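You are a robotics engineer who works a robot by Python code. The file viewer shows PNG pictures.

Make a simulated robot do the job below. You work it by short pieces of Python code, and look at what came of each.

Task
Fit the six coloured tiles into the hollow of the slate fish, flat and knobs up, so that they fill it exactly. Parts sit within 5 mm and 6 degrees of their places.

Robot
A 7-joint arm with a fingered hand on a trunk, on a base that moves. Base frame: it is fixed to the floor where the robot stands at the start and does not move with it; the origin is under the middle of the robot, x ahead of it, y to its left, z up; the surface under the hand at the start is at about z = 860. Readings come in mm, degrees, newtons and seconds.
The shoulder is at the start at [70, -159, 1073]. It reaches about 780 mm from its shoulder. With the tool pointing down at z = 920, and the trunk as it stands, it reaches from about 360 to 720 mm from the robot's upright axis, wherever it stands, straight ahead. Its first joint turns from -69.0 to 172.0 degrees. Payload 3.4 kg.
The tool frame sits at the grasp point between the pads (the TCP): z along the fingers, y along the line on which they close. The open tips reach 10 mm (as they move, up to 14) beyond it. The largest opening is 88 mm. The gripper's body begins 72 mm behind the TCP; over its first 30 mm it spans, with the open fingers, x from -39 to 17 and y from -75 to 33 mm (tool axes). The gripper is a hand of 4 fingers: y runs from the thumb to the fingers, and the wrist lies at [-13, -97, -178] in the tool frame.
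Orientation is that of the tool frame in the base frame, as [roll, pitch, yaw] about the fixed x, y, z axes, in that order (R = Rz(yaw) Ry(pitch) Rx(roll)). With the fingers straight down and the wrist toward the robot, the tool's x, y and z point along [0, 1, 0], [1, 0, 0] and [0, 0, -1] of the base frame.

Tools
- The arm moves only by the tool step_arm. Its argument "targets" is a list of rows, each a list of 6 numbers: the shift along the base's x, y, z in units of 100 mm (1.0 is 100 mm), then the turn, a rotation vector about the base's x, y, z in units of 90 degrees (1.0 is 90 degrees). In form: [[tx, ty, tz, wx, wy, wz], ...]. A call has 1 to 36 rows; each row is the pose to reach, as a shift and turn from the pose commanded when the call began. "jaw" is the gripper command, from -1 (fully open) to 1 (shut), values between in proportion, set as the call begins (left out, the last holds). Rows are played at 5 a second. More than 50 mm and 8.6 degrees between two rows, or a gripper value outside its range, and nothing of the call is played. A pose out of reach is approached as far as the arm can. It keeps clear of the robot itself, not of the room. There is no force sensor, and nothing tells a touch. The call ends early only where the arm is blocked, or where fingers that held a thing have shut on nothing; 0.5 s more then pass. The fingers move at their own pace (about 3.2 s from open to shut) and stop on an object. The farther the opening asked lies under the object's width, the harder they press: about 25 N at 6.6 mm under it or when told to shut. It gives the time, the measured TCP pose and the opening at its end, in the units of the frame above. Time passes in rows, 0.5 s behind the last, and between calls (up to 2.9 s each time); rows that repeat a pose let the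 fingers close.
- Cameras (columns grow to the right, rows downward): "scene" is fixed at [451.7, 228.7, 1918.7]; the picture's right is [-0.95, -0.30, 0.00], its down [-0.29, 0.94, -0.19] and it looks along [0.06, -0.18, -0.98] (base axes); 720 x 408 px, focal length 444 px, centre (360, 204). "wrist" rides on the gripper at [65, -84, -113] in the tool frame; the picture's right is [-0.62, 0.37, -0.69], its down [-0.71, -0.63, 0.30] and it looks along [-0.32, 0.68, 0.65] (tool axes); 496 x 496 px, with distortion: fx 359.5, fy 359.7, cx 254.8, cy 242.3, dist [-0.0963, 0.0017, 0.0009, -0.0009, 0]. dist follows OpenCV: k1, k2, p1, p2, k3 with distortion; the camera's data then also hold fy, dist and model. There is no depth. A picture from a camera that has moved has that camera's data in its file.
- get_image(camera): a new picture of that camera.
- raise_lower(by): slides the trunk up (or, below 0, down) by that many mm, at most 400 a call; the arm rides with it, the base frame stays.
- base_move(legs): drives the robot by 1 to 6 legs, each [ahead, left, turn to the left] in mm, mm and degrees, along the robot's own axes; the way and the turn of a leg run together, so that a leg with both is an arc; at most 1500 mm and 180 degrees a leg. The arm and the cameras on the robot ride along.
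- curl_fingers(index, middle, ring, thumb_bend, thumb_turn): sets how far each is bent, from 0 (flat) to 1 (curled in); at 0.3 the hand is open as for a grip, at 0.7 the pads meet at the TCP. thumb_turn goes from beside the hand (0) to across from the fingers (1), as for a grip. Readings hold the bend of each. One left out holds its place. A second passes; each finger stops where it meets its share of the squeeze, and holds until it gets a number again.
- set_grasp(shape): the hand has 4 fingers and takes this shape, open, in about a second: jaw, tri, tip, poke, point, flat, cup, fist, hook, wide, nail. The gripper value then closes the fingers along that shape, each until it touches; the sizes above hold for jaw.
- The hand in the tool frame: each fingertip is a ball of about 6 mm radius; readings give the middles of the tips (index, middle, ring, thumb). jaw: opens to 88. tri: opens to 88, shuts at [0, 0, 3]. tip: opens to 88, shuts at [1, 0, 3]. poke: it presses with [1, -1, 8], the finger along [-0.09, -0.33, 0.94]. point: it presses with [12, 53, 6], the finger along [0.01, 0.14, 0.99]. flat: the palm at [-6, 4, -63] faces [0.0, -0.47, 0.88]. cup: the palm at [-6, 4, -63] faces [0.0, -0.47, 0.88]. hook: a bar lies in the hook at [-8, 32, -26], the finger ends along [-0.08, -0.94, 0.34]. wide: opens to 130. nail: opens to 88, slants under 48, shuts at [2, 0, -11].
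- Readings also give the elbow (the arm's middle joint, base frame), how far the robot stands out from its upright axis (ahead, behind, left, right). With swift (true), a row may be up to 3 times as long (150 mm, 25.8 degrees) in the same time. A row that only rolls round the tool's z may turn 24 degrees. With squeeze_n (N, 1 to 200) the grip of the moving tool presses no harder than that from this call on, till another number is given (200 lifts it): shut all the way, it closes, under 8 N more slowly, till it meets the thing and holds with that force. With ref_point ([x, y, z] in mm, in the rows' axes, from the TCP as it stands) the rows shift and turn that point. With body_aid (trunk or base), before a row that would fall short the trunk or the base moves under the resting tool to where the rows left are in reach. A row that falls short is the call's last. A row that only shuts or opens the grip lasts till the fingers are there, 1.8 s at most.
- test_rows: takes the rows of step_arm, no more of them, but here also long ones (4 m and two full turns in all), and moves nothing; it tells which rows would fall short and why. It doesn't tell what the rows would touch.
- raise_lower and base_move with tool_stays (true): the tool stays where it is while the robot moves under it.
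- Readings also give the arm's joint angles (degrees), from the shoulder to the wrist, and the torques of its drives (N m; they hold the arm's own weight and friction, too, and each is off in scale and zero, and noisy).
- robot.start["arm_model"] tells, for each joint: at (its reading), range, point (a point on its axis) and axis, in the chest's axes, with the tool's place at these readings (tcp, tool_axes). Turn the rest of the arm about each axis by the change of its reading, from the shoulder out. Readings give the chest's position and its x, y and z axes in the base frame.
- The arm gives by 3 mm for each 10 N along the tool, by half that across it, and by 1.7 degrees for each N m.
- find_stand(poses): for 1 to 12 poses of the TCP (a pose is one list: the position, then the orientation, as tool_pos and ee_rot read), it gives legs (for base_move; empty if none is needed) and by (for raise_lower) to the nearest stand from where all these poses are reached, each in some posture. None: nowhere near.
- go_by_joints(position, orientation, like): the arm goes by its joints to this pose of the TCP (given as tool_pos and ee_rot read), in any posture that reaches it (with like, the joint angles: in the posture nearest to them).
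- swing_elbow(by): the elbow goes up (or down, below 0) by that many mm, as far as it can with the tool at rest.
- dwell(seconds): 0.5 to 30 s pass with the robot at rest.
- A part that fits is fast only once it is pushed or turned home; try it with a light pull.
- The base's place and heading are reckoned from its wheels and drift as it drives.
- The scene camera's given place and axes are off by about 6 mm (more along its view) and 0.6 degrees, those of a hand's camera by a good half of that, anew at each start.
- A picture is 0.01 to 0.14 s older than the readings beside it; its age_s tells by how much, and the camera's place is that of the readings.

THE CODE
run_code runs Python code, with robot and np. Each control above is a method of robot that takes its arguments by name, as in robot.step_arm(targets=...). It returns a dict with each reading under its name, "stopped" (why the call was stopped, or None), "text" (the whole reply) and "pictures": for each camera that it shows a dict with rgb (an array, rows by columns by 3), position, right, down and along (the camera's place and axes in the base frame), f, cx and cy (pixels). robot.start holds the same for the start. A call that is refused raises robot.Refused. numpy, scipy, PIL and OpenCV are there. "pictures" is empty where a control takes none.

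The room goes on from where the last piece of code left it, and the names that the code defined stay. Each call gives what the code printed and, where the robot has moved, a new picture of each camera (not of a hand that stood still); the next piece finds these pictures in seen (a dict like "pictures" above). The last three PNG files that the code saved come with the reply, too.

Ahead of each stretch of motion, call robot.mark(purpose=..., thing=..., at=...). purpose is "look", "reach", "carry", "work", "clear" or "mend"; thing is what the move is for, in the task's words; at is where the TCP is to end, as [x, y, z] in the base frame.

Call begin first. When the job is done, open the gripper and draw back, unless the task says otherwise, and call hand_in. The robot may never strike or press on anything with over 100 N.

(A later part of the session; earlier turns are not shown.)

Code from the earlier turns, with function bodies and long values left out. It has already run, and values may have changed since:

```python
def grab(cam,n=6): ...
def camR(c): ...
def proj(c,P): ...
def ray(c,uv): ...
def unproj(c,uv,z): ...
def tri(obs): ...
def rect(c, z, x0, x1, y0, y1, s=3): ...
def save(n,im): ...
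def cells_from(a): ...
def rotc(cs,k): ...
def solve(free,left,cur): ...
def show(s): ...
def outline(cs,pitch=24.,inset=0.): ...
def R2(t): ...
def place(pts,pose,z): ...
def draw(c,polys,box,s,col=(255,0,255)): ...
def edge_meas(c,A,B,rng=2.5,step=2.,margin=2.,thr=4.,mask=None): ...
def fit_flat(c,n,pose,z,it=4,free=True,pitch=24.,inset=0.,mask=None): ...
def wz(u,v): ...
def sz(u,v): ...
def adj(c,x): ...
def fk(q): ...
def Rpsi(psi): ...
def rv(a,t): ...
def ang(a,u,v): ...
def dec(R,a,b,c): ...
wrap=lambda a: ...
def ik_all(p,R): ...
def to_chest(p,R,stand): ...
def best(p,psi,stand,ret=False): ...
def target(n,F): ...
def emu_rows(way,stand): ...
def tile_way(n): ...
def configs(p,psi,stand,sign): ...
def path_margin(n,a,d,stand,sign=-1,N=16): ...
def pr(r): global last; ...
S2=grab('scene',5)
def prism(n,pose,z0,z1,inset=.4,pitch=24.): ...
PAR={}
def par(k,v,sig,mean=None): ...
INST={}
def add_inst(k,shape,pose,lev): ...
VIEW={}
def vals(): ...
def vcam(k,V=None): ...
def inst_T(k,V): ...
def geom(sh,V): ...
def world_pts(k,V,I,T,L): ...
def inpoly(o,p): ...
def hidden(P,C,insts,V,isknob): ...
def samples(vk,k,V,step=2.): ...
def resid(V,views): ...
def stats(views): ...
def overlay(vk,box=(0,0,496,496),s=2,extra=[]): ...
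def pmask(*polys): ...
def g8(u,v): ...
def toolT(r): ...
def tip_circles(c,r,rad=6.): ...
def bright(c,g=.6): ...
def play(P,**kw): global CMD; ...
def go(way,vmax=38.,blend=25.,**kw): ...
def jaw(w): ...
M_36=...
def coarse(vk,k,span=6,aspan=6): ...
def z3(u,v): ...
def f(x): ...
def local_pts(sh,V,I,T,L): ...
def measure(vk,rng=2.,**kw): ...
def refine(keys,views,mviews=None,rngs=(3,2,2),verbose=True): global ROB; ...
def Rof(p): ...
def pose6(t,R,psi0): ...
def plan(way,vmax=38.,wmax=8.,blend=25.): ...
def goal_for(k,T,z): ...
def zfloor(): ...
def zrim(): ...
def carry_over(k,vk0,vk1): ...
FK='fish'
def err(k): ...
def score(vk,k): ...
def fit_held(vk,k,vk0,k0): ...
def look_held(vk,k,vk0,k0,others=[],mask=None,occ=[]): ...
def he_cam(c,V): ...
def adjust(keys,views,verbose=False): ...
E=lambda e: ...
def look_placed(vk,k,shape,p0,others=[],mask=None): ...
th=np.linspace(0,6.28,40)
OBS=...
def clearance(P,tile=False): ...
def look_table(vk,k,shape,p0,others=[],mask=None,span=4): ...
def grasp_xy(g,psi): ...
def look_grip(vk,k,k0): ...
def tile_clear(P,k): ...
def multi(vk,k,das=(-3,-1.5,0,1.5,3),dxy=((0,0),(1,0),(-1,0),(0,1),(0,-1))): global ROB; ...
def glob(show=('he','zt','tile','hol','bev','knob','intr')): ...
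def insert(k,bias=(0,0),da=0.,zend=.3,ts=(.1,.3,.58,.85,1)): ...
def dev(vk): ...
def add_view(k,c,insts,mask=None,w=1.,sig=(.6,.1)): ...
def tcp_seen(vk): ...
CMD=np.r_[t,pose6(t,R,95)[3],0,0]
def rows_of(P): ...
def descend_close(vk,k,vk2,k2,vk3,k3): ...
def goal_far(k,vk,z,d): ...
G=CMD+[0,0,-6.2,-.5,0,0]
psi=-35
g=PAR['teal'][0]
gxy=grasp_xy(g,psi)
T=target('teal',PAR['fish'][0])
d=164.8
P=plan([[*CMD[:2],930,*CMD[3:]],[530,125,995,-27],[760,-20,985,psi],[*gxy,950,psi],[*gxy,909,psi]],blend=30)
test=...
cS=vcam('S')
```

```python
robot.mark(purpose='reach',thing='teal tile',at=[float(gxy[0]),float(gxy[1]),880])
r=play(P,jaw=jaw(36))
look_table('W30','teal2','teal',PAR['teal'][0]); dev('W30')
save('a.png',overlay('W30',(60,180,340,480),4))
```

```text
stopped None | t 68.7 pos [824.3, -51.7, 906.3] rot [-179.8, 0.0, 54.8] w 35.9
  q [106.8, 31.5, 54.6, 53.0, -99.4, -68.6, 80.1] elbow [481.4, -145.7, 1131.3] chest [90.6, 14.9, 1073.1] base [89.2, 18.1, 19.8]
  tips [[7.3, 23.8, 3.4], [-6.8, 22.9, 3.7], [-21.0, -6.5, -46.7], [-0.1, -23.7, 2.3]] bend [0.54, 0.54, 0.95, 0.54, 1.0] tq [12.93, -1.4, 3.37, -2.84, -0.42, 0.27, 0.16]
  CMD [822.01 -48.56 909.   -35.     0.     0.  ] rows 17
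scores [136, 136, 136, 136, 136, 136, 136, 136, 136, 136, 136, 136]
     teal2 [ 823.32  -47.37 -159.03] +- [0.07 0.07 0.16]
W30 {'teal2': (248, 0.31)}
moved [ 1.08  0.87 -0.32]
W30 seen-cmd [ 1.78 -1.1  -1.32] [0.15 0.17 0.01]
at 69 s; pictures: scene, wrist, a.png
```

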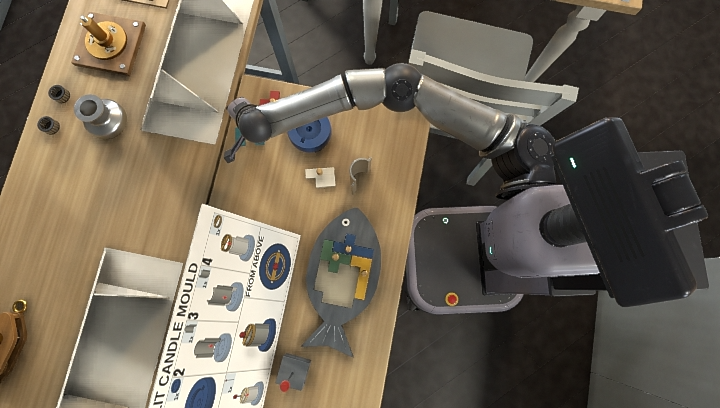

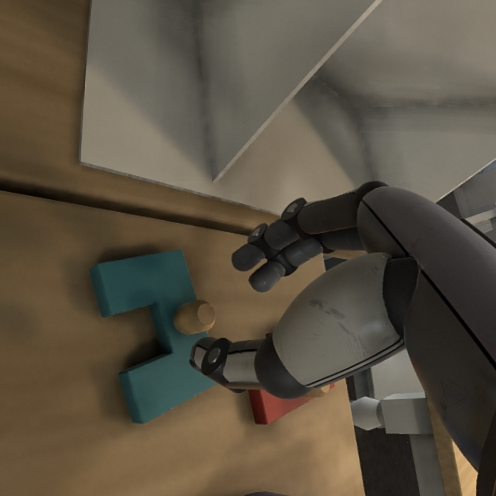

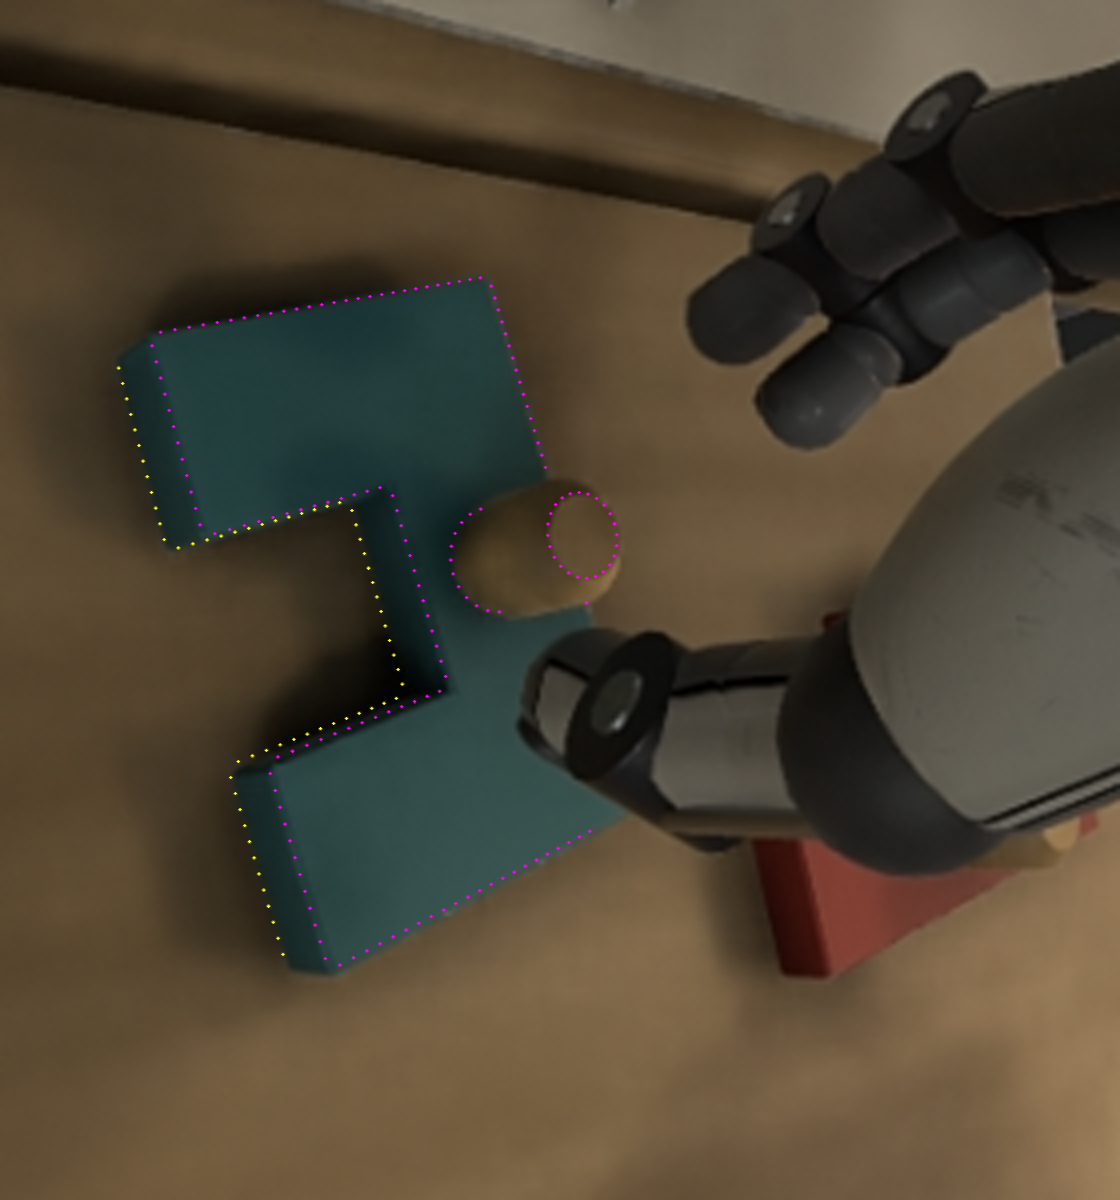

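```python
def look_table(vk,k,shape,p0,others=[],mask=None,span=4):
    W=grab('wrist',4); add_inst(k,shape,p0[:3],'table'); add_view(vk,W,[k]+others,M_36 if mask is None else mask)
    coarse(vk,k,span,3); multi(vk,k); refine([k,'v_'+vk],[vk],rngs=(2,2)); stats([vk]); print('moved',PAR[k][0]-p0[:3])
refine(['teal2','v_W30'],['W30'],rngs=(2,2)); stats(['W30'])
descend_close('W30','teal2','W31','teal3','W32','teal_g')
G=goal_far('teal_g','W32',zfloor()+18,165); print(G)
P=plan([[*CMD[:2],935,psi],[770,-25,1000,psi+15],[545,85,1005,G[3]-50],[*(G[:2]+[5,-35]),965,G[3]-5],[*G[:2],940,*G[3:]],G],blend=25); print(len(P),clearance(P),tile_clear(P,'teal_g'))
print(robot.test_rows(targets=rows_of(P))['text'])
```

```text
teal2 [ 822.72  -46.43 -158.84] +- [0.68 0.66 0.17]
     v_W30 [-0.   -0.   -1.63  0.06  0.01 -0.  ] +- [0.6  0.6  0.22 0.09 0.1  0.1 ]
W30 {'teal2': (251, 0.17)}
stopped None | t 70.2 pos [821.4, -47.2, 883.7] rot [-179.8, 0.0, 54.8] w 27.1
  q [105.0, 31.0, 53.4, 53.8, -99.9, -66.5, 82.7] elbow [484.7, -143.0, 1124.1] chest [90.7, 15.0, 1073.2] base [89.2, 18.1, 19.8]
  tips [[6.9, 20.2, 4.2], [-6.8, 19.0, 3.8], [-21.0, -6.5, -46.7], [-0.2, -20.2, 2.1]] bend [0.57, 0.58, 0.95, 0.57, 1.0] tq [13.79, -0.43, 3.13, -2.29, -0.57, 0.25, 0.17]
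  CMD [820.2  -45.29 883.85 -35.     0.     0.  ] rows 5
scores [137, 137, 137, 137, 136, 136, 136, 135, 135, 135, 135, 135]
     teal3 [ 823.86  -46.91 -158.91] +- [0.66 0.65 0.17]
     v_W31 [-0.    0.   -1.21  0.03 -0.03 -0.  ] +- [0.6  0.6  0.21 0.09 0.09 0.1 ]
W31 {'teal3': (250, 0.2)}
moved [ 1.14 -0.47 -0.07]
knob in tool [-0.17  1.53 14.06]
stopped None | t 71.6 pos [821.4, -47.4, 883.7] rot [-179.8, 0.0, 54.8] w 12.2
  q [105.0, 31.1, 53.4, 53.9, -99.9, -66.5, 82.7] elbow [484.7, -143.0, 1124.1] chest [90.7, 15.0, 1073.2] base [89.2, 18.1, 19.8]
  tips [[7.5, 9.3, 4.1], [-7.5, 10.7, 2.2], [-20.9, -6.0, -51.0], [0.1, -9.3, 1.8]] bend [0.68, 0.66, 0.99, 0.65, 1.0] tq [13.45, -0.89, 3.6, -2.6, -0.5, 0.18, 0.14]
  CMD [820.2  -45.29 883.85 -35.     0.     0.  ] rows 1
scores [196, 195, 195, 195, 195, 195, 195, 195, 195, 195, 195, 195]
    teal_g [ 822.51  -47.63 -160.71  860.39   -0.29    1.18] +- [0.06 0.11 0.15 0.12 0.27 0.26]
W32 {'teal_g': (248, 0.16)}
[484.02 278.73 909.48 131.72  -0.01   1.22]
27 {'shell': (48, 'tips', [558.0, 79.0, 1005.0, 76.0]), 'base': (38, 'fing', [820.0, -45.0, 893.0, -35.0]), 'sign': (78, 'fing', [484.0, 279.0, 909.0, 132.0]), 'side': (83, 'cam', [790.0, -33.0, 974.0, -26.0])} {'shell': 40, 'base': 62, 'sign': 88, 'side': 95}
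every row is in reach
fingertips at the last pose, as now bent (base frame): [[475.0, 281.0, 906.0], [484.0, 291.0, 907.0], [507.0, 288.0, 960.0], [493.0, 271.0, 907.0]]
at 72 s; pictures: scene, wrist, a.png
```

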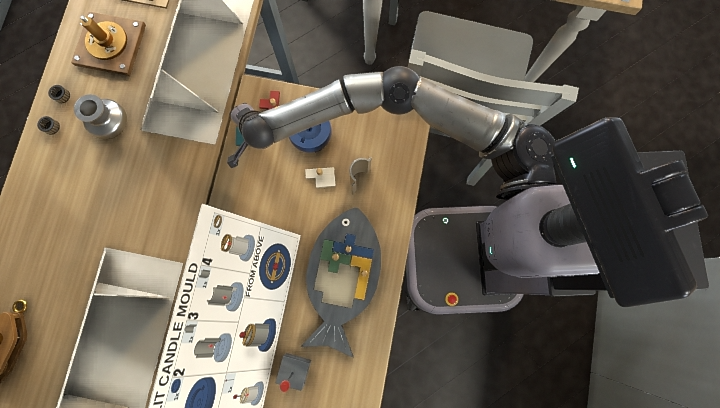

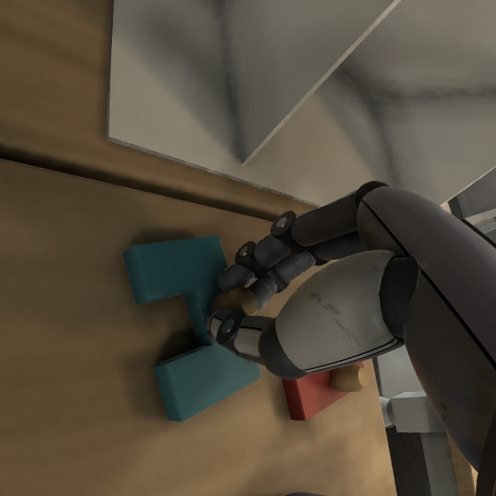

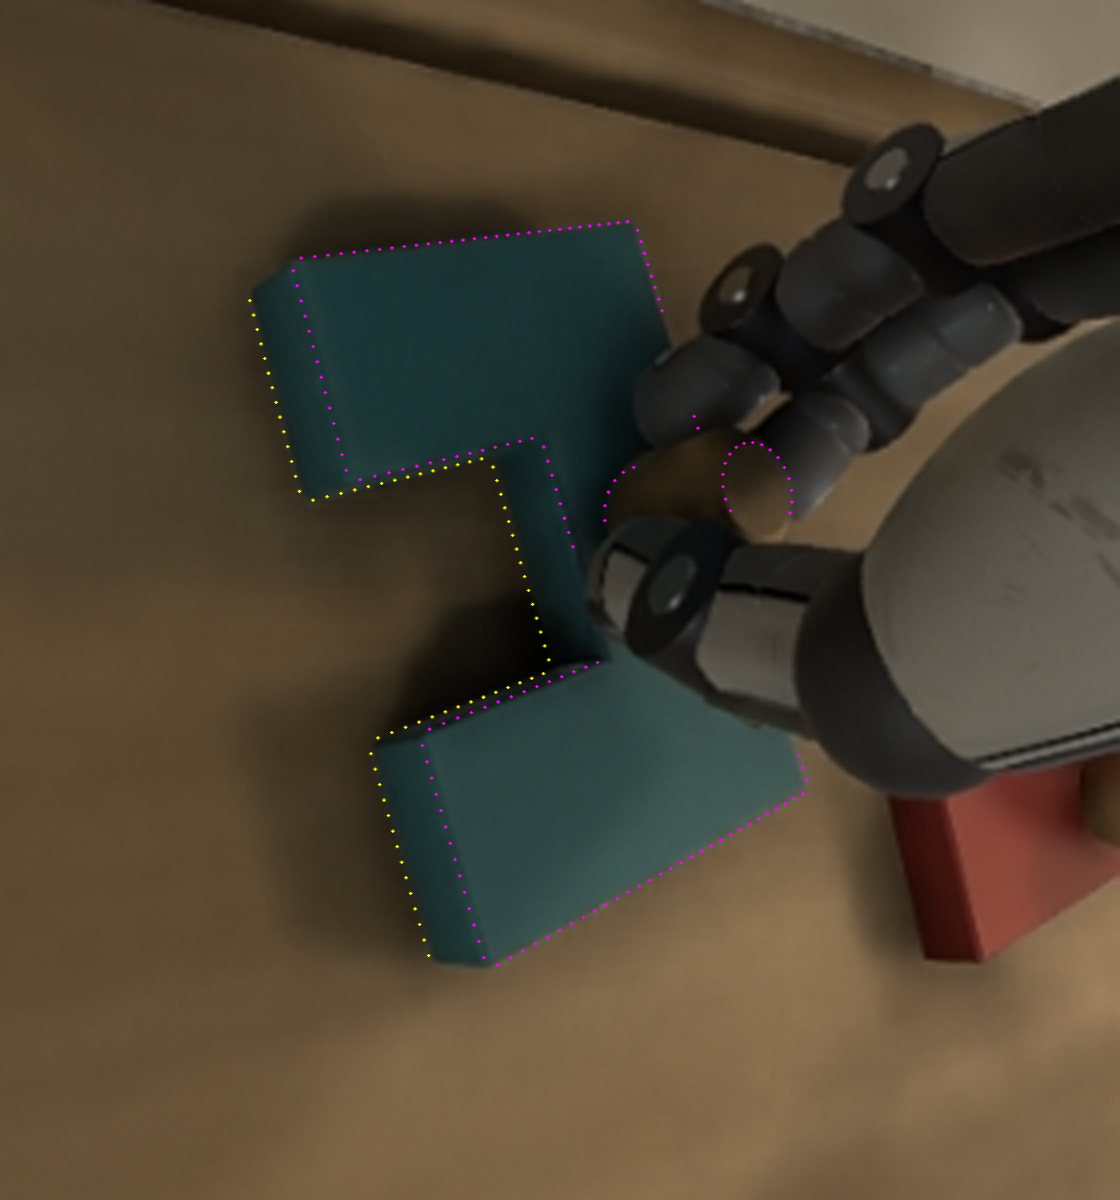

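```python
robot.mark(purpose='carry',thing='teal tile',at=[float(G[0]),float(G[1]),891])
r=play(P)
PL=['green_p','yellow_p','blue_p']
look_held('W33','teal_h','W32','teal_g',others=PL); dev('W33')
save('a.png',overlay('W33',(0,150,400,496),3))
```

```text
stopped None | t 77.5 pos [486.0, 278.3, 909.8] rot [179.3, -0.8, -138.7] w 9.8
  q [98.0, 16.9, 81.3, 78.5, -48.8, -63.9, -59.7] elbow [484.3, -70.5, 1105.0] chest [91.4, 14.5, 1072.8] base [89.2, 18.1, 19.8]
  tips [[7.5, 9.3, 4.1], [-7.5, 11.2, 2.8], [-20.7, -2.9, -55.2], [-0.1, -10.8, 2.0]] bend [0.68, 0.66, 1.0, 0.65, 1.0] tq [11.77, 1.1, 5.45, -0.63, 0.22, 0.36, 0.11]
  CMD [484.02 278.73 909.48 131.72  -0.01   1.22] rows 27
pred [483.42 281.37   5.96 887.36   0.28   0.1 ]
scores [208, 207, 206, 206, 205, 204, 204, 203, 203, 203, 203, 203]
    teal_h [484.12 281.09   6.97 887.24   1.    -0.38] +- [0.08 0.12 0.16 0.16 0.26 0.28]
     v_W33 [ 0.86  0.76  0.26 -0.01 -0.02 -0.01] +- [0.21 0.19 0.13 0.07 0.07 0.05]
W33 {'teal_h': (256, 0.17), 'fish': (98, 0.23), 'green_p': (65, 0.14), 'yellow_p': (202, 0.18)}
teal_h err in fish axes [-0.98  0.21] ang 0.97 z over floor 19.06 tilt [ 1.   -0.38]
in tool [-2.24  1.12 24.48]
W33 seen-cmd [-0.55  1.16  1.18] [ 0.11 -0.07 -0.16]
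at 78 s; pictures: scene, wrist, a.png
```

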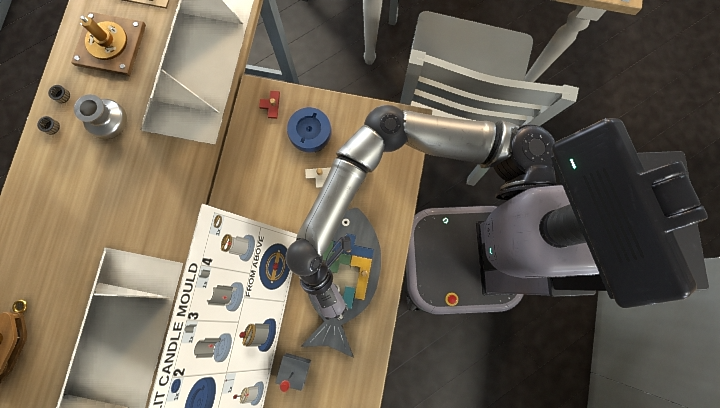

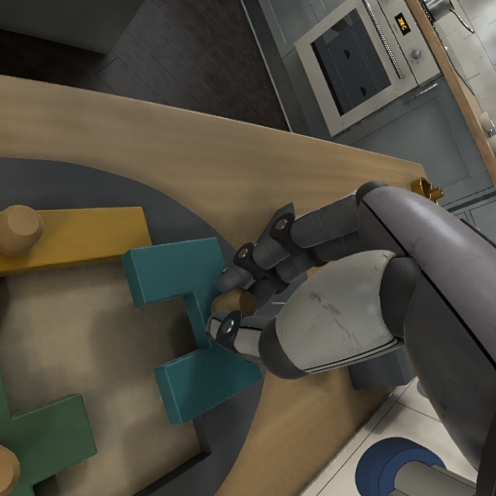

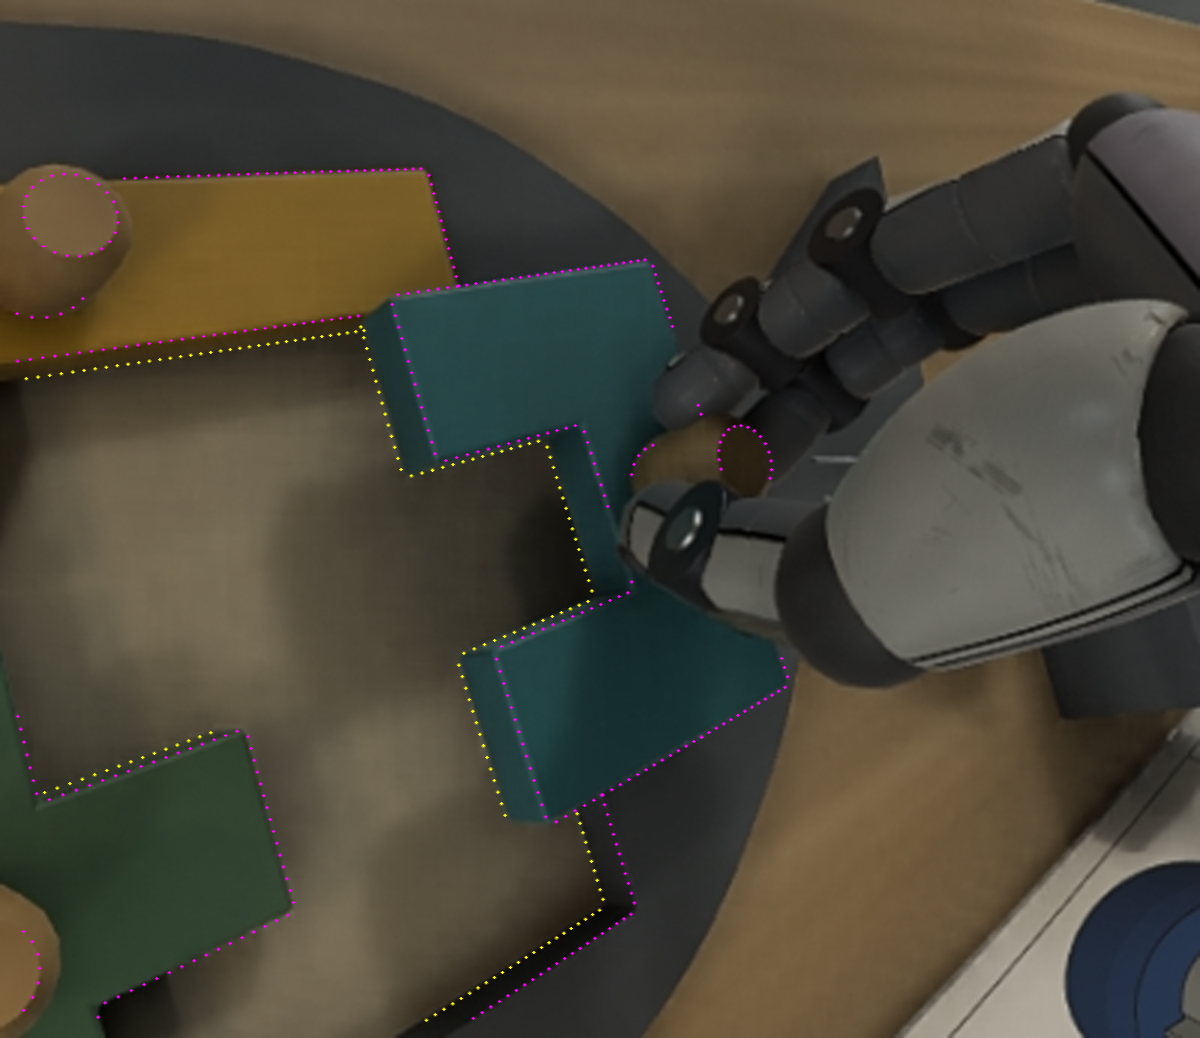

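```python
def hover(k,bias=(0,0),z=11.3):
    F=PAR[FK][0]; Tb=target(INST[k][0],F); Tb[:2]+=R2(F[2])@np.array(bias,float); return go([goal_for(k,Tb,zfloor()+z)],vmax=10)
r=hover('teal_h',(1.,0),10.8)
look_held('W34','teal_h2','W33','teal_h',others=PL); dev('W34')
save('a.png',overlay('W34',(0,150,400,496),3))
```

```text
stopped None | t 78.9 pos [486.4, 277.9, 900.4] rot [179.8, -1.6, -139.0] w 11.1
  q [97.5, 16.6, 80.4, 78.2, -48.9, -63.5, -59.4] elbow [485.2, -66.5, 1103.4] chest [91.4, 14.5, 1072.8] base [89.2, 18.1, 19.8]
  tips [[7.5, 9.3, 4.1], [-7.9, 10.6, 1.7], [-20.7, -2.9, -55.2], [-0.4, -10.3, 1.8]] bend [0.67, 0.66, 1.0, 0.65, 1.0] tq [11.7, 1.01, 5.45, -0.59, 0.27, 0.29, 0.09]
  CMD [484.13 277.12 901.26 130.74  -0.98   1.62] rows 4
pred [483.96 279.53   6.45 877.66  -0.04  -0.06]
scores [223, 222, 211, 208, 206, 205, 205, 205, 205, 203, 202, 202]
   teal_h2 [484.32 280.13   4.37 877.96   0.08  -0.56] +- [0.07 0.12 0.17 0.15 0.26 0.29]
     v_W34 [ 0.5   0.76 -0.24 -0.03  0.05 -0.04] +- [0.19 0.17 0.12 0.07 0.07 0.04]
W34 {'teal_h2': (246, 0.16), 'fish': (107, 0.28), 'green_p': (135, 0.29), 'yellow_p': (213, 0.2)}
teal_h2 err in fish axes [-0.01  0.31] ang -1.63 z over floor 9.79 tilt [ 0.08 -0.56]
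in tool [-2.26  1.67 24.26]
W34 seen-cmd [-0.7   1.64 -0.15] [ 0.07 -0.14  0.29]
at 79 s; pictures: scene, wrist, a.png
```

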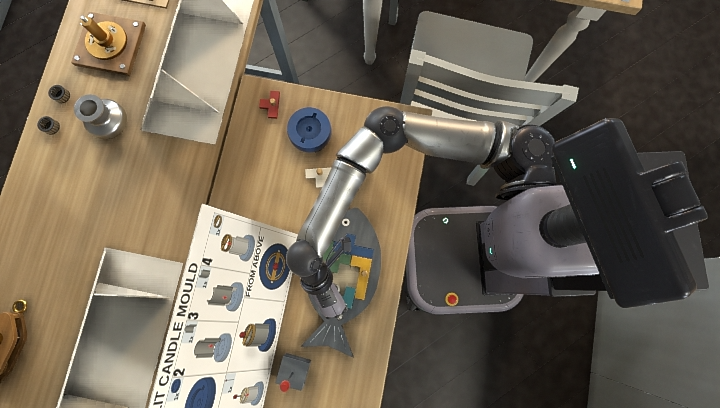

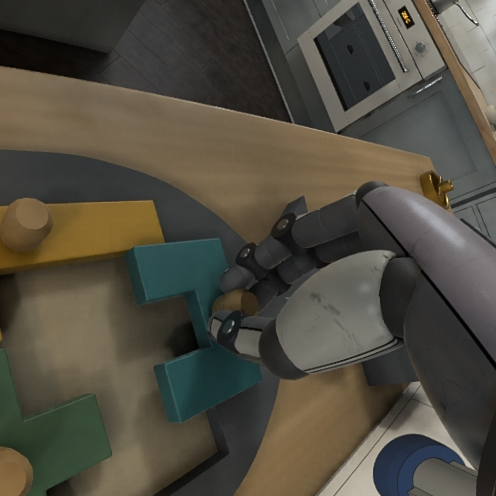

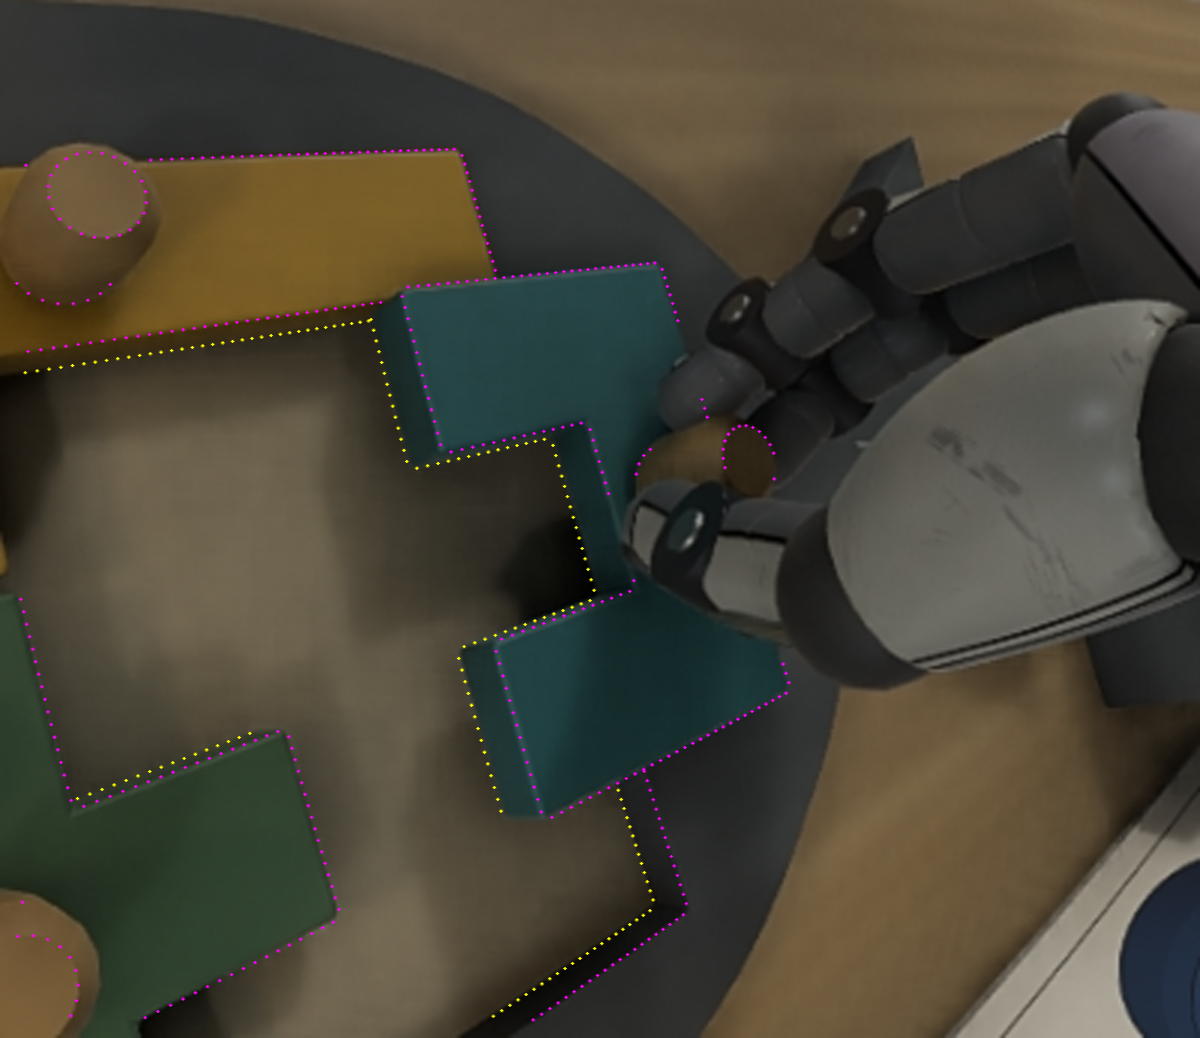

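```python
def split(old,new,views):
    add_inst(new,INST[old][0],PAR[old][0],'floor'); PAR[new][2][:]=[.5,.5,.7]
    for vk in views:
        VIEW[vk]['insts']=[new if i==old else i for i in VIEW[vk]['insts']]; VIEW[vk]['M'].pop(old,None)
    if old in PL: PL[PL.index(old)]=new
vs=['W28','W29','W33','W34']
split('green_p','green_q',vs); split('yellow_p','yellow_q',vs)
glob(); stats(vs)
for k in ['green_p','yellow_p']+PL+['teal_h2']: err(k)
r=insert('teal_h2',(1.2,0),da=-.3,zend=4.5,ts=(0,.2,.6,1))
look_held('W35','teal_h3','W34','teal_h2',others=PL); dev('W35')
save('a.png',overlay('W35',(0,150,400,496),3))
```

```text
he [ 0.6   0.57 -1.24 -0.13 -0.39 -0.05]; zt [858.53]; tile [10.04  0.46]; hol [ 9.53 17.67  0.36]; bev [0.49 0.66]; knob [ 6.51 18.12  4.97]; intr [ 0.07  0.14 -3.37  0.66  0.   -0.    0.  ]; fish [491.57 208.52 -83.97]; 
W28 {'blue_h5': (177, 0.17), 'fish': (170, 0.13), 'green_q': (396, 0.17), 'yellow_q': (294, 0.15)}
W29 {'blue_p': (140, 0.19), 'fish': (153, 0.1), 'green_q': (380, 0.17), 'yellow_q': (275, 0.15)}
W33 {'teal_h': (256, 0.17), 'fish': (99, 0.2), 'green_q': (65, 0.13), 'yellow_q': (201, 0.18)}
W34 {'teal_h2': (249, 0.16), 'fish': (106, 0.27), 'green_q': (134, 0.23), 'yellow_q': (212, 0.18)}
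green_p err in fish axes [-0.4   0.52] ang -0.08
yellow_p err in fish axes [-0.05 -0.58] ang -0.0
green_q err in fish axes [-0.26  0.45] ang -0.07
yellow_q err in fish axes [ 0.11 -0.61] ang 0.03
blue_p err in fish axes [-0.14 -0.34] ang -0.07
teal_h2 err in fish axes [0.12 0.31] ang -1.62 z over floor 9.8 tilt [ 0.1  -0.55]
stopped None | t 80.0 pos [485.7, 275.4, 896.7] rot [179.5, -2.1, -138.1] w 11.1
  q [96.8, 16.4, 80.4, 77.4, -48.4, -64.4, -60.9] elbow [485.6, -65.5, 1099.7] chest [91.4, 14.5, 1072.8] base [89.2, 18.1, 19.8]
  tips [[7.5, 9.3, 4.1], [-7.9, 10.6, 1.7], [-20.7, -2.9, -55.2], [-0.4, -10.3, 1.8]] bend [0.67, 0.66, 1.0, 0.65, 1.0] tq [11.72, 0.96, 5.42, -0.62, 0.26, 0.3, 0.17]
  CMD [484.23 276.06 895.97 132.07  -1.14   2.14] rows 4
pred [484.42 278.39   5.4  873.66  -0.06  -0.04]
scores [226, 224, 223, 223, 223, 223, 223, 223, 222, 217, 217, 217]
   teal_h3 [484.4  278.55   5.14 873.52   0.16  -0.28] +- [0.07 0.12 0.16 0.15 0.26 0.28]
     v_W35 [ 0.17 -0.16 -0.75 -0.03  0.02 -0.03] +- [0.18 0.16 0.11 0.07 0.06 0.04]
W35 {'teal_h3': (279, 0.18), 'fish': (112, 0.2), 'green_q': (93, 0.15), 'yellow_q': (234, 0.15)}
teal_h3 err in fish axes [1.6  0.22] ang -0.89 z over floor 5.46 tilt [ 0.16 -0.28]
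in tool [-2.8   1.32 24.38]
W35 seen-cmd [-0.45  0.91  1.01] [ 0.06 -0.19 -0.04]
at 80 s; pictures: scene, wrist, a.png
```

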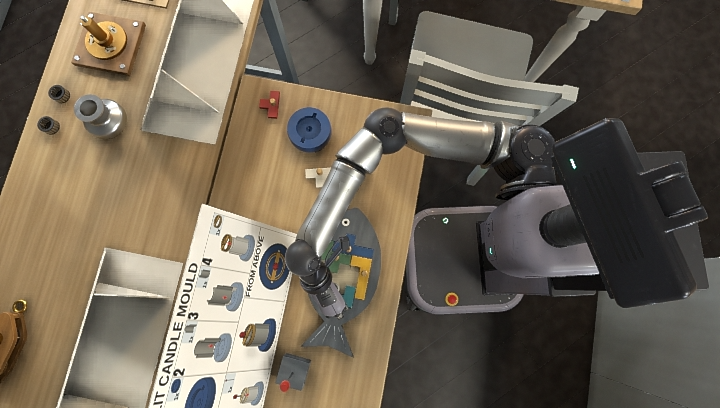

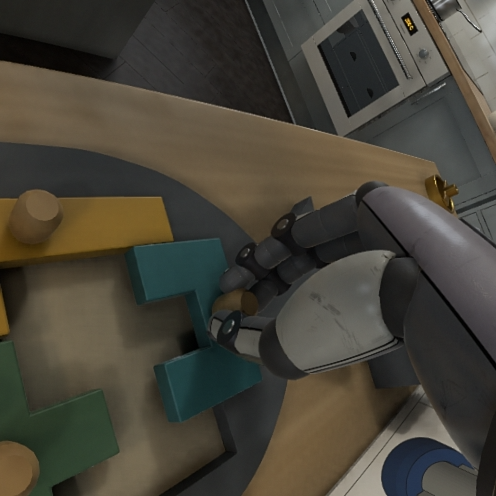

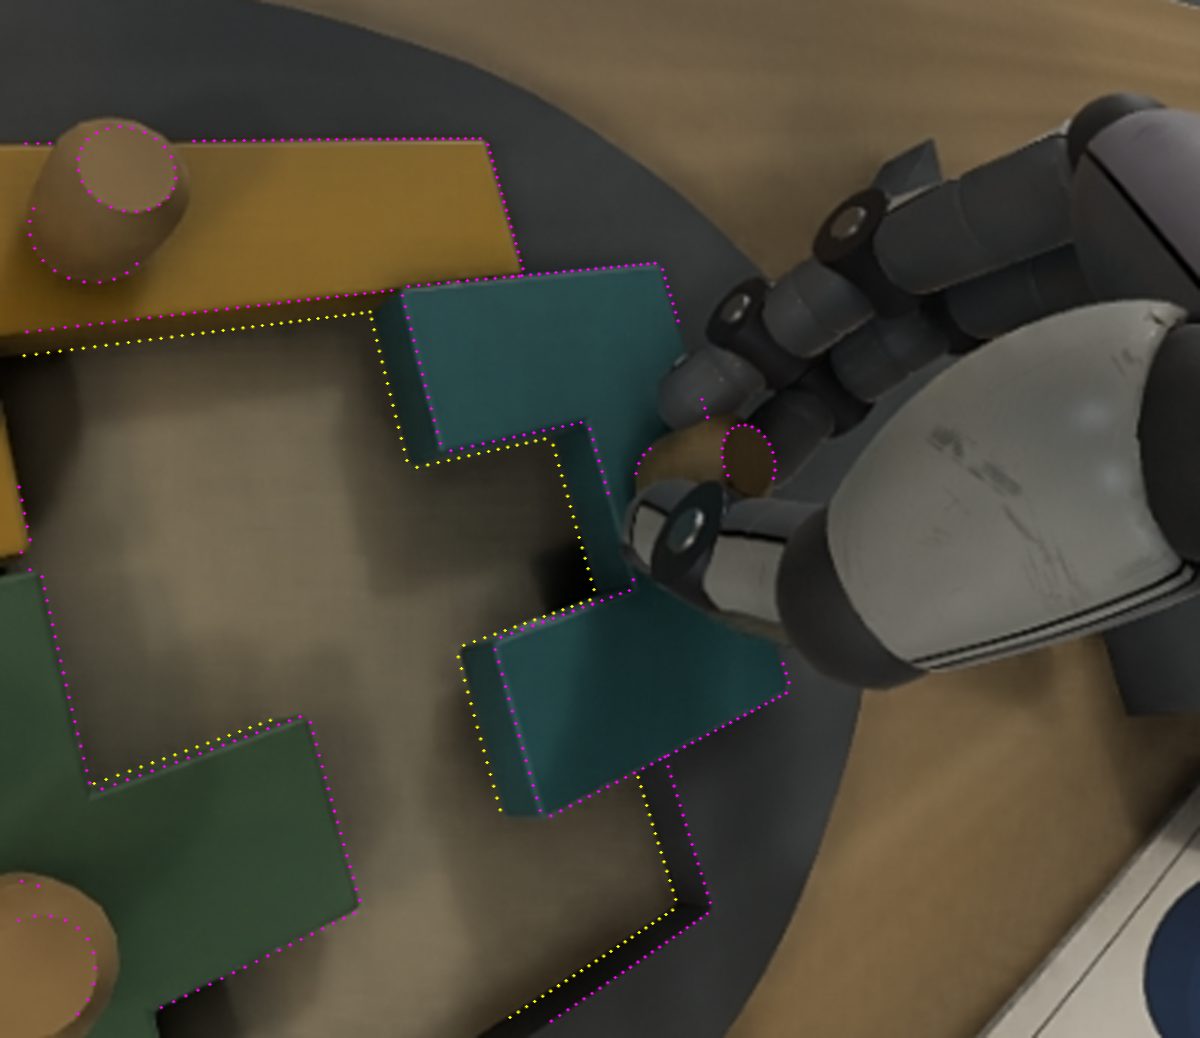

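```python
F=PAR[FK][0]; Tb=target('teal',F); Tb[:2]+=R2(F[2])@[-.8,0]
G=goal_for('teal_h3',Tb,zfloor()+.1); D=G-CMD
r=play(np.array([CMD+D*np.array([a,a,b,a,a,a]) for a,b in ((.5,.3),(1,.7),(1,1))]))
look_held('W36','teal_h4','W35','teal_h3',others=PL); dev('W36')
save('a.png',overlay('W36',(0,150,400,496),3))
```

```text
stopped None | t 81.5 pos [485.6, 278.4, 891.6] rot [179.2, -2.6, -137.0] w 11.2
  q [95.9, 15.3, 80.4, 75.8, -48.0, -65.2, -62.5] elbow [483.6, -60.7, 1095.1] chest [91.4, 14.5, 1072.8] base [89.2, 18.1, 19.8]
  tips [[7.5, 9.3, 4.1], [-7.9, 10.6, 1.7], [-20.7, -2.9, -55.2], [-0.4, -10.3, 1.8]] bend [0.67, 0.67, 1.0, 0.65, 1.0] tq [11.57, 0.84, 5.05, -0.41, 0.24, 0.24, 0.14]
  CMD [483.91 278.49 890.62 132.96  -1.33   2.4 ] rows 3
pred [483.13 281.04   6.25 867.94   0.1    0.26]
scores [232, 232, 232, 232, 232, 232, 232, 232, 232, 232, 232, 232]
   teal_h4 [483.25 280.98   5.91 868.19   0.11  -0.38] +- [0.07 0.12 0.15 0.15 0.27 0.29]
     v_W36 [-0.52  0.69 -0.24 -0.05  0.05  0.04] +- [0.18 0.15 0.11 0.07 0.06 0.04]
W36 {'teal_h4': (291, 0.16), 'fish': (135, 0.12), 'green_q': (89, 0.12), 'yellow_q': (247, 0.21)}
teal_h4 err in fish axes [-0.93 -0.66] ang -0.12 z over floor 0.12 tilt [ 0.11 -0.38]
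in tool [-2.2   2.07 23.92]
W36 seen-cmd [-1.17  0.96  0.81] [0.17 0.07 0.2 ]
at 82 s; pictures: scene, wrist, a.png
```

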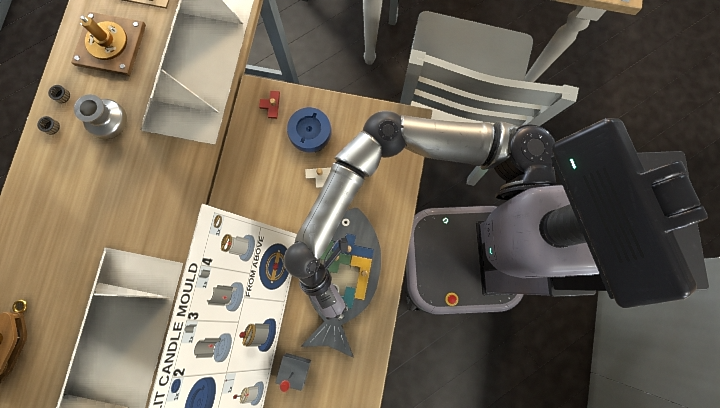

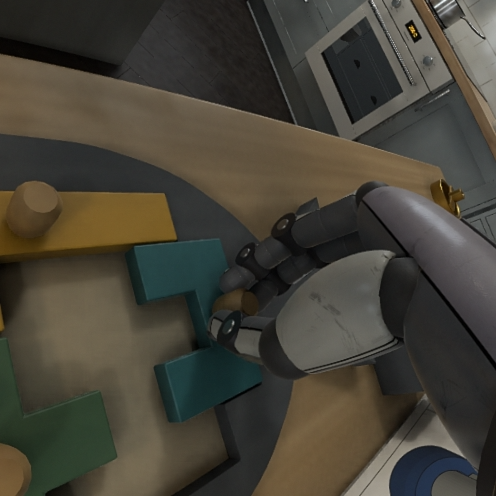

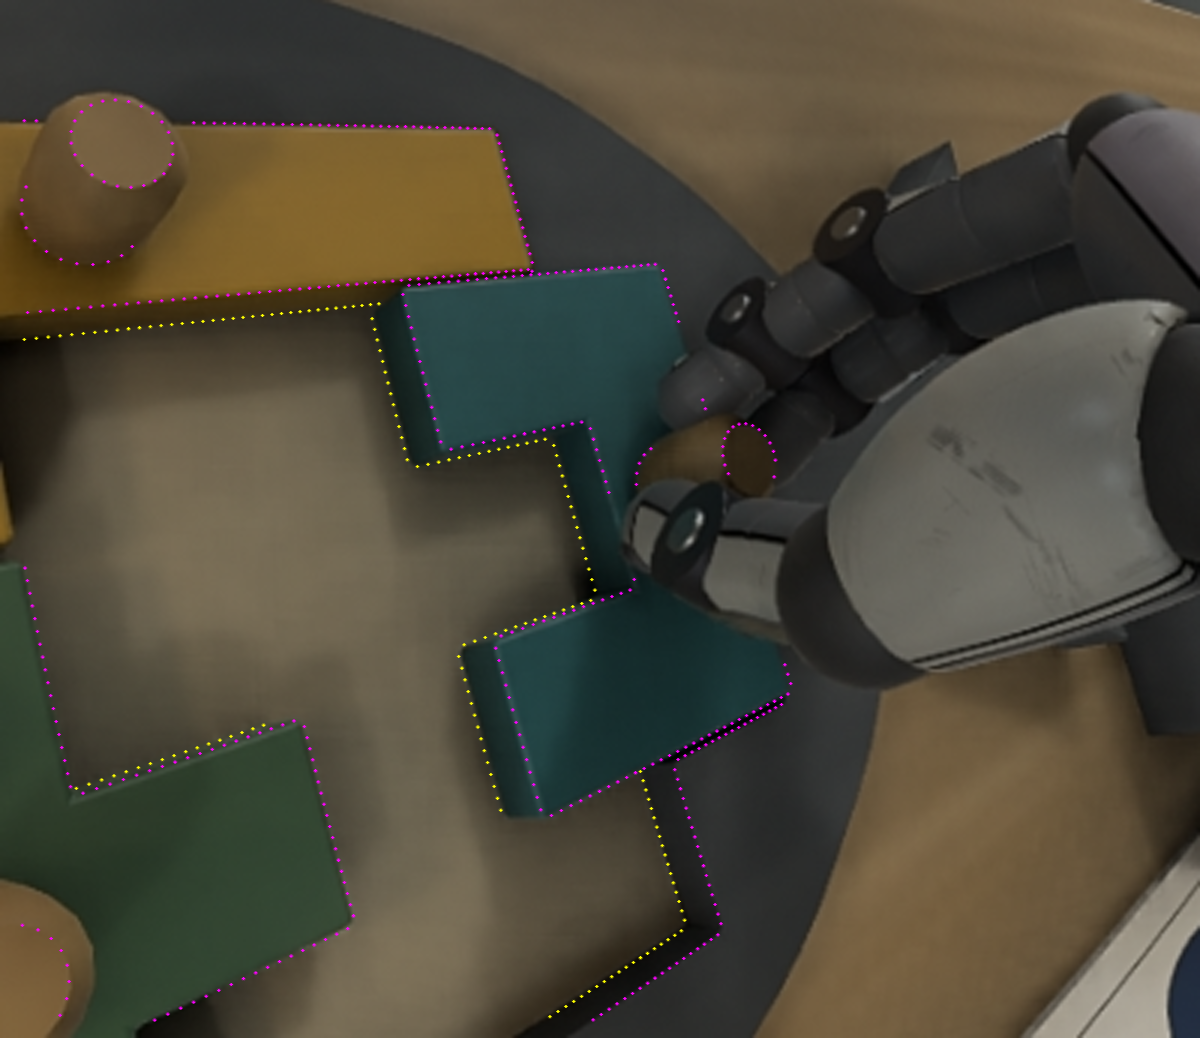

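```python
robot.mark(purpose='clear',thing='teal tile',at=[float(CMD[0]),float(CMD[1]),930])
r=play(np.array([CMD]),jaw=jaw(28))
look_placed('W37','teal_p','teal',PAR['teal_h4'][0],others=PL); PL.append('teal_p')
g=PAR['white'][0]; T=target('white',PAR['fish'][0]); d=wrap(T[2]-g[2])
for psi in (-75,-60,50,60,70,80,90):
    gxy=grasp_xy(g,psi); c=clearance([np.array([*gxy,880,psi,0,0])]); c2=clearance([np.array([*T[:2],890,psi+d,0,0])]); print(psi,c['shell'],c['base'],c2['sign'])
for psi in (70,80):
    gxy=grasp_xy(g,psi)
    P=plan([[*CMD[:2],935,*CMD[3:]],[520,190,985,120],[615,25,985,psi+3],[*gxy,950,psi],[*gxy,909,psi]],blend=30); print(len(P),clearance(P))
    test=list(P[::3])+[P[-1],[*gxy,880,psi],[*gxy,940,psi],[560,110,1000,psi+d*.5],[*T[:2],960,psi+d],[*T[:2],888,psi+d+5]]
    print(robot.test_rows(targets=rows_of(test))['text'])
```

```text
stopped None | t 82.9 pos [485.3, 279.0, 890.9] rot [179.2, -2.6, -137.0] w 28.4
  q [95.8, 15.4, 80.4, 75.9, -48.0, -65.2, -62.5] elbow [483.6, -60.7, 1095.1] chest [91.4, 14.5, 1072.8] base [89.2, 18.1, 19.8]
  tips [[7.1, 19.7, 2.8], [-7.9, 20.1, 1.9], [-20.5, -5.6, -47.1], [-0.5, -20.4, 1.6]] bend [0.57, 0.58, 0.95, 0.56, 1.0] tq [12.38, 0.33, 5.47, -0.79, 0.28, 0.26, 0.13]
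  CMD [483.91 278.49 890.62 132.96  -1.33   2.4 ] rows 1
scores [210, 210, 210, 210, 210, 210, 210, 210, 210, 210, 210, 210]
    teal_p [483.26 280.71   6.06] +- [0.07 0.07 0.12]
     v_W37 [-0.43 -0.29  0.39  0.03 -0.03  0.04] +- [0.17 0.14 0.11 0.06 0.06 0.04]
W37 {'teal_p': (259, 0.12), 'fish': (121, 0.18), 'green_q': (92, 0.16), 'yellow_q': (253, 0.19)}
teal_p err in fish axes [-0.66 -0.69] ang 0.03
-75 (26, 'palm', [620.0, 2.0, 880.0, -75.0]) (2, 'fing', [620.0, 2.0, 880.0, -75.0]) (74, 'fing', [489.0, 232.0, 890.0, -1.0])
-60 (20, 'palm', [620.0, 2.0, 880.0, -60.0]) (2, 'fing', [620.0, 2.0, 880.0, -60.0]) (71, 'fing', [489.0, 232.0, 890.0, 14.0])
50 (25, 'body', [621.0, 2.0, 880.0, 50.0]) (10, 'fing', [621.0, 2.0, 880.0, 50.0]) (73, 'fing', [489.0, 232.0, 890.0, 124.0])
60 (26, 'cam', [621.0, 2.0, 880.0, 60.0]) (3, 'fing', [621.0, 2.0, 880.0, 60.0]) (69, 'fing', [489.0, 232.0, 890.0, 134.0])
70 (28, 'cam', [621.0, 2.0, 880.0, 70.0]) (2, 'fing', [621.0, 2.0, 880.0, 70.0]) (66, 'fing', [489.0, 232.0, 890.0, 144.0])
80 (36, 'cam', [621.0, 2.0, 880.0, 80.0]) (2, 'fing', [621.0, 2.0, 880.0, 80.0]) (66, 'fing', [489.0, 232.0, 890.0, 154.0])
90 (45, 'palm', [621.0, 2.0, 880.0, 90.0]) (2, 'fing', [621.0, 2.0, 880.0, 90.0]) (67, 'fing', [489.0, 232.0, 890.0, 164.0])
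15 {'shell': (44, 'fing', [621.0, 2.0, 930.0, 70.0]), 'base': (21, 'tips', [621.0, 2.0, 909.0, 70.0]), 'sign': (72, 'fing', [484.0, 278.0, 899.0, 133.0]), 'side': (74, 'fing', [580.0, 86.0, 985.0, 90.0])}
every row is in reach
fingertips at the last pose, as now bent (base frame): [[470.0, 236.0, 885.0], [478.0, 249.0, 885.0], [507.0, 247.0, 935.0], [508.0, 222.0, 886.0]]
14 {'shell': (50, 'palm', [621.0, 2.0, 909.0, 80.0]), 'base': (16, 'tips', [621.0, 2.0, 909.0, 80.0]), 'sign': (72, 'fing', [484.0, 278.0, 899.0, 133.0]), 'side': (76, 'fing', [592.0, 65.0, 985.0, 92.0])}
every row is in reach
fingertips at the last pose, as now bent (base frame): [[470.0, 233.0, 885.0], [475.0, 247.0, 885.0], [504.0, 250.0, 935.0], [510.0, 225.0, 886.0]]
at 83 s; pictures: scene, wrist
```

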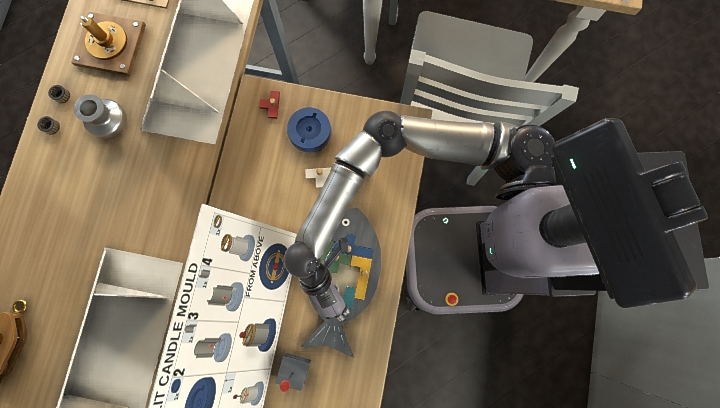

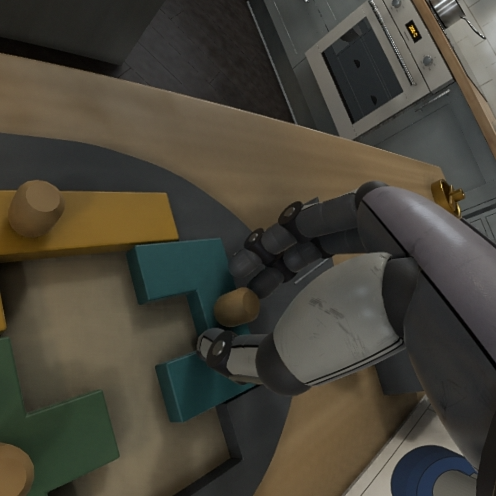

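```python
bc=unproj(vcam('S'),[sz(533,345)],888)[0]
OBS['base']=np.array([[bc[0]+rr*np.cos(t),bc[1]+rr*np.sin(t),z] for t in th for rr,z in ((55,870),(55,890),(35,890))])
psi=72; gxy=grasp_xy(g,psi)
P=plan([[*CMD[:2],935,*CMD[3:]],[520,190,985,120],[615,25,985,psi+3],[*gxy,950,psi],[*gxy,909,psi]],blend=30); print(len(P),clearance(P))
robot.mark(purpose='reach',thing='white tile',at=[float(gxy[0]),float(gxy[1]),880])
r=play(P,jaw=jaw(36))
look_table('W38','white2','white',PAR['white'][0]); dev('W38')
save('a.png',overlay('W38',(60,180,340,480),4))
```

```text
15 {'shell': (46, 'fing', [621.0, 2.0, 930.0, 72.0]), 'base': (24, 'tips', [621.0, 2.0, 909.0, 72.0]), 'sign': (72, 'fing', [484.0, 278.0, 899.0, 133.0]), 'side': (75, 'fing', [580.0, 86.0, 985.0, 92.0])}
stopped None | t 86.3 pos [622.6, -0.7, 908.8] rot [180.0, 0.2, 162.0] w 33.1
  q [110.6, 70.4, 68.0, 105.2, -69.8, -51.3, -24.6] elbow [403.4, -310.5, 1106.5] chest [92.0, 14.5, 1073.8] base [89.2, 18.1, 19.8]
  tips [[6.8, 23.3, 2.5], [-7.6, 23.7, 3.4], [-20.5, -5.6, -47.1], [0.4, -25.6, 3.0]] bend [0.54, 0.54, 0.95, 0.55, 1.0] tq [7.41, -1.78, 5.64, -0.5, -0.01, 0.55, 0.15]
  CMD [620.8    1.68 909.    72.     0.     0.  ] rows 15
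scores [164, 164, 164, 164, 164, 164, 164, 164, 164, 164, 164, 164]
    white2 [620.25   2.04 -68.18] +- [0.67 0.69 0.18]
     v_W38 [ 0.   -0.   -0.36  0.    0.02 -0.  ] +- [0.6  0.6  0.33 0.09 0.09 0.1 ]
W38 {'white2': (206, 0.13)}
moved [-0.17  0.24  0.07]
W38 seen-cmd [-0.83 -0.92 -0.5 ] [-0.18 -0.07  0.21]
at 86 s; pictures: scene, wrist, a.png
```

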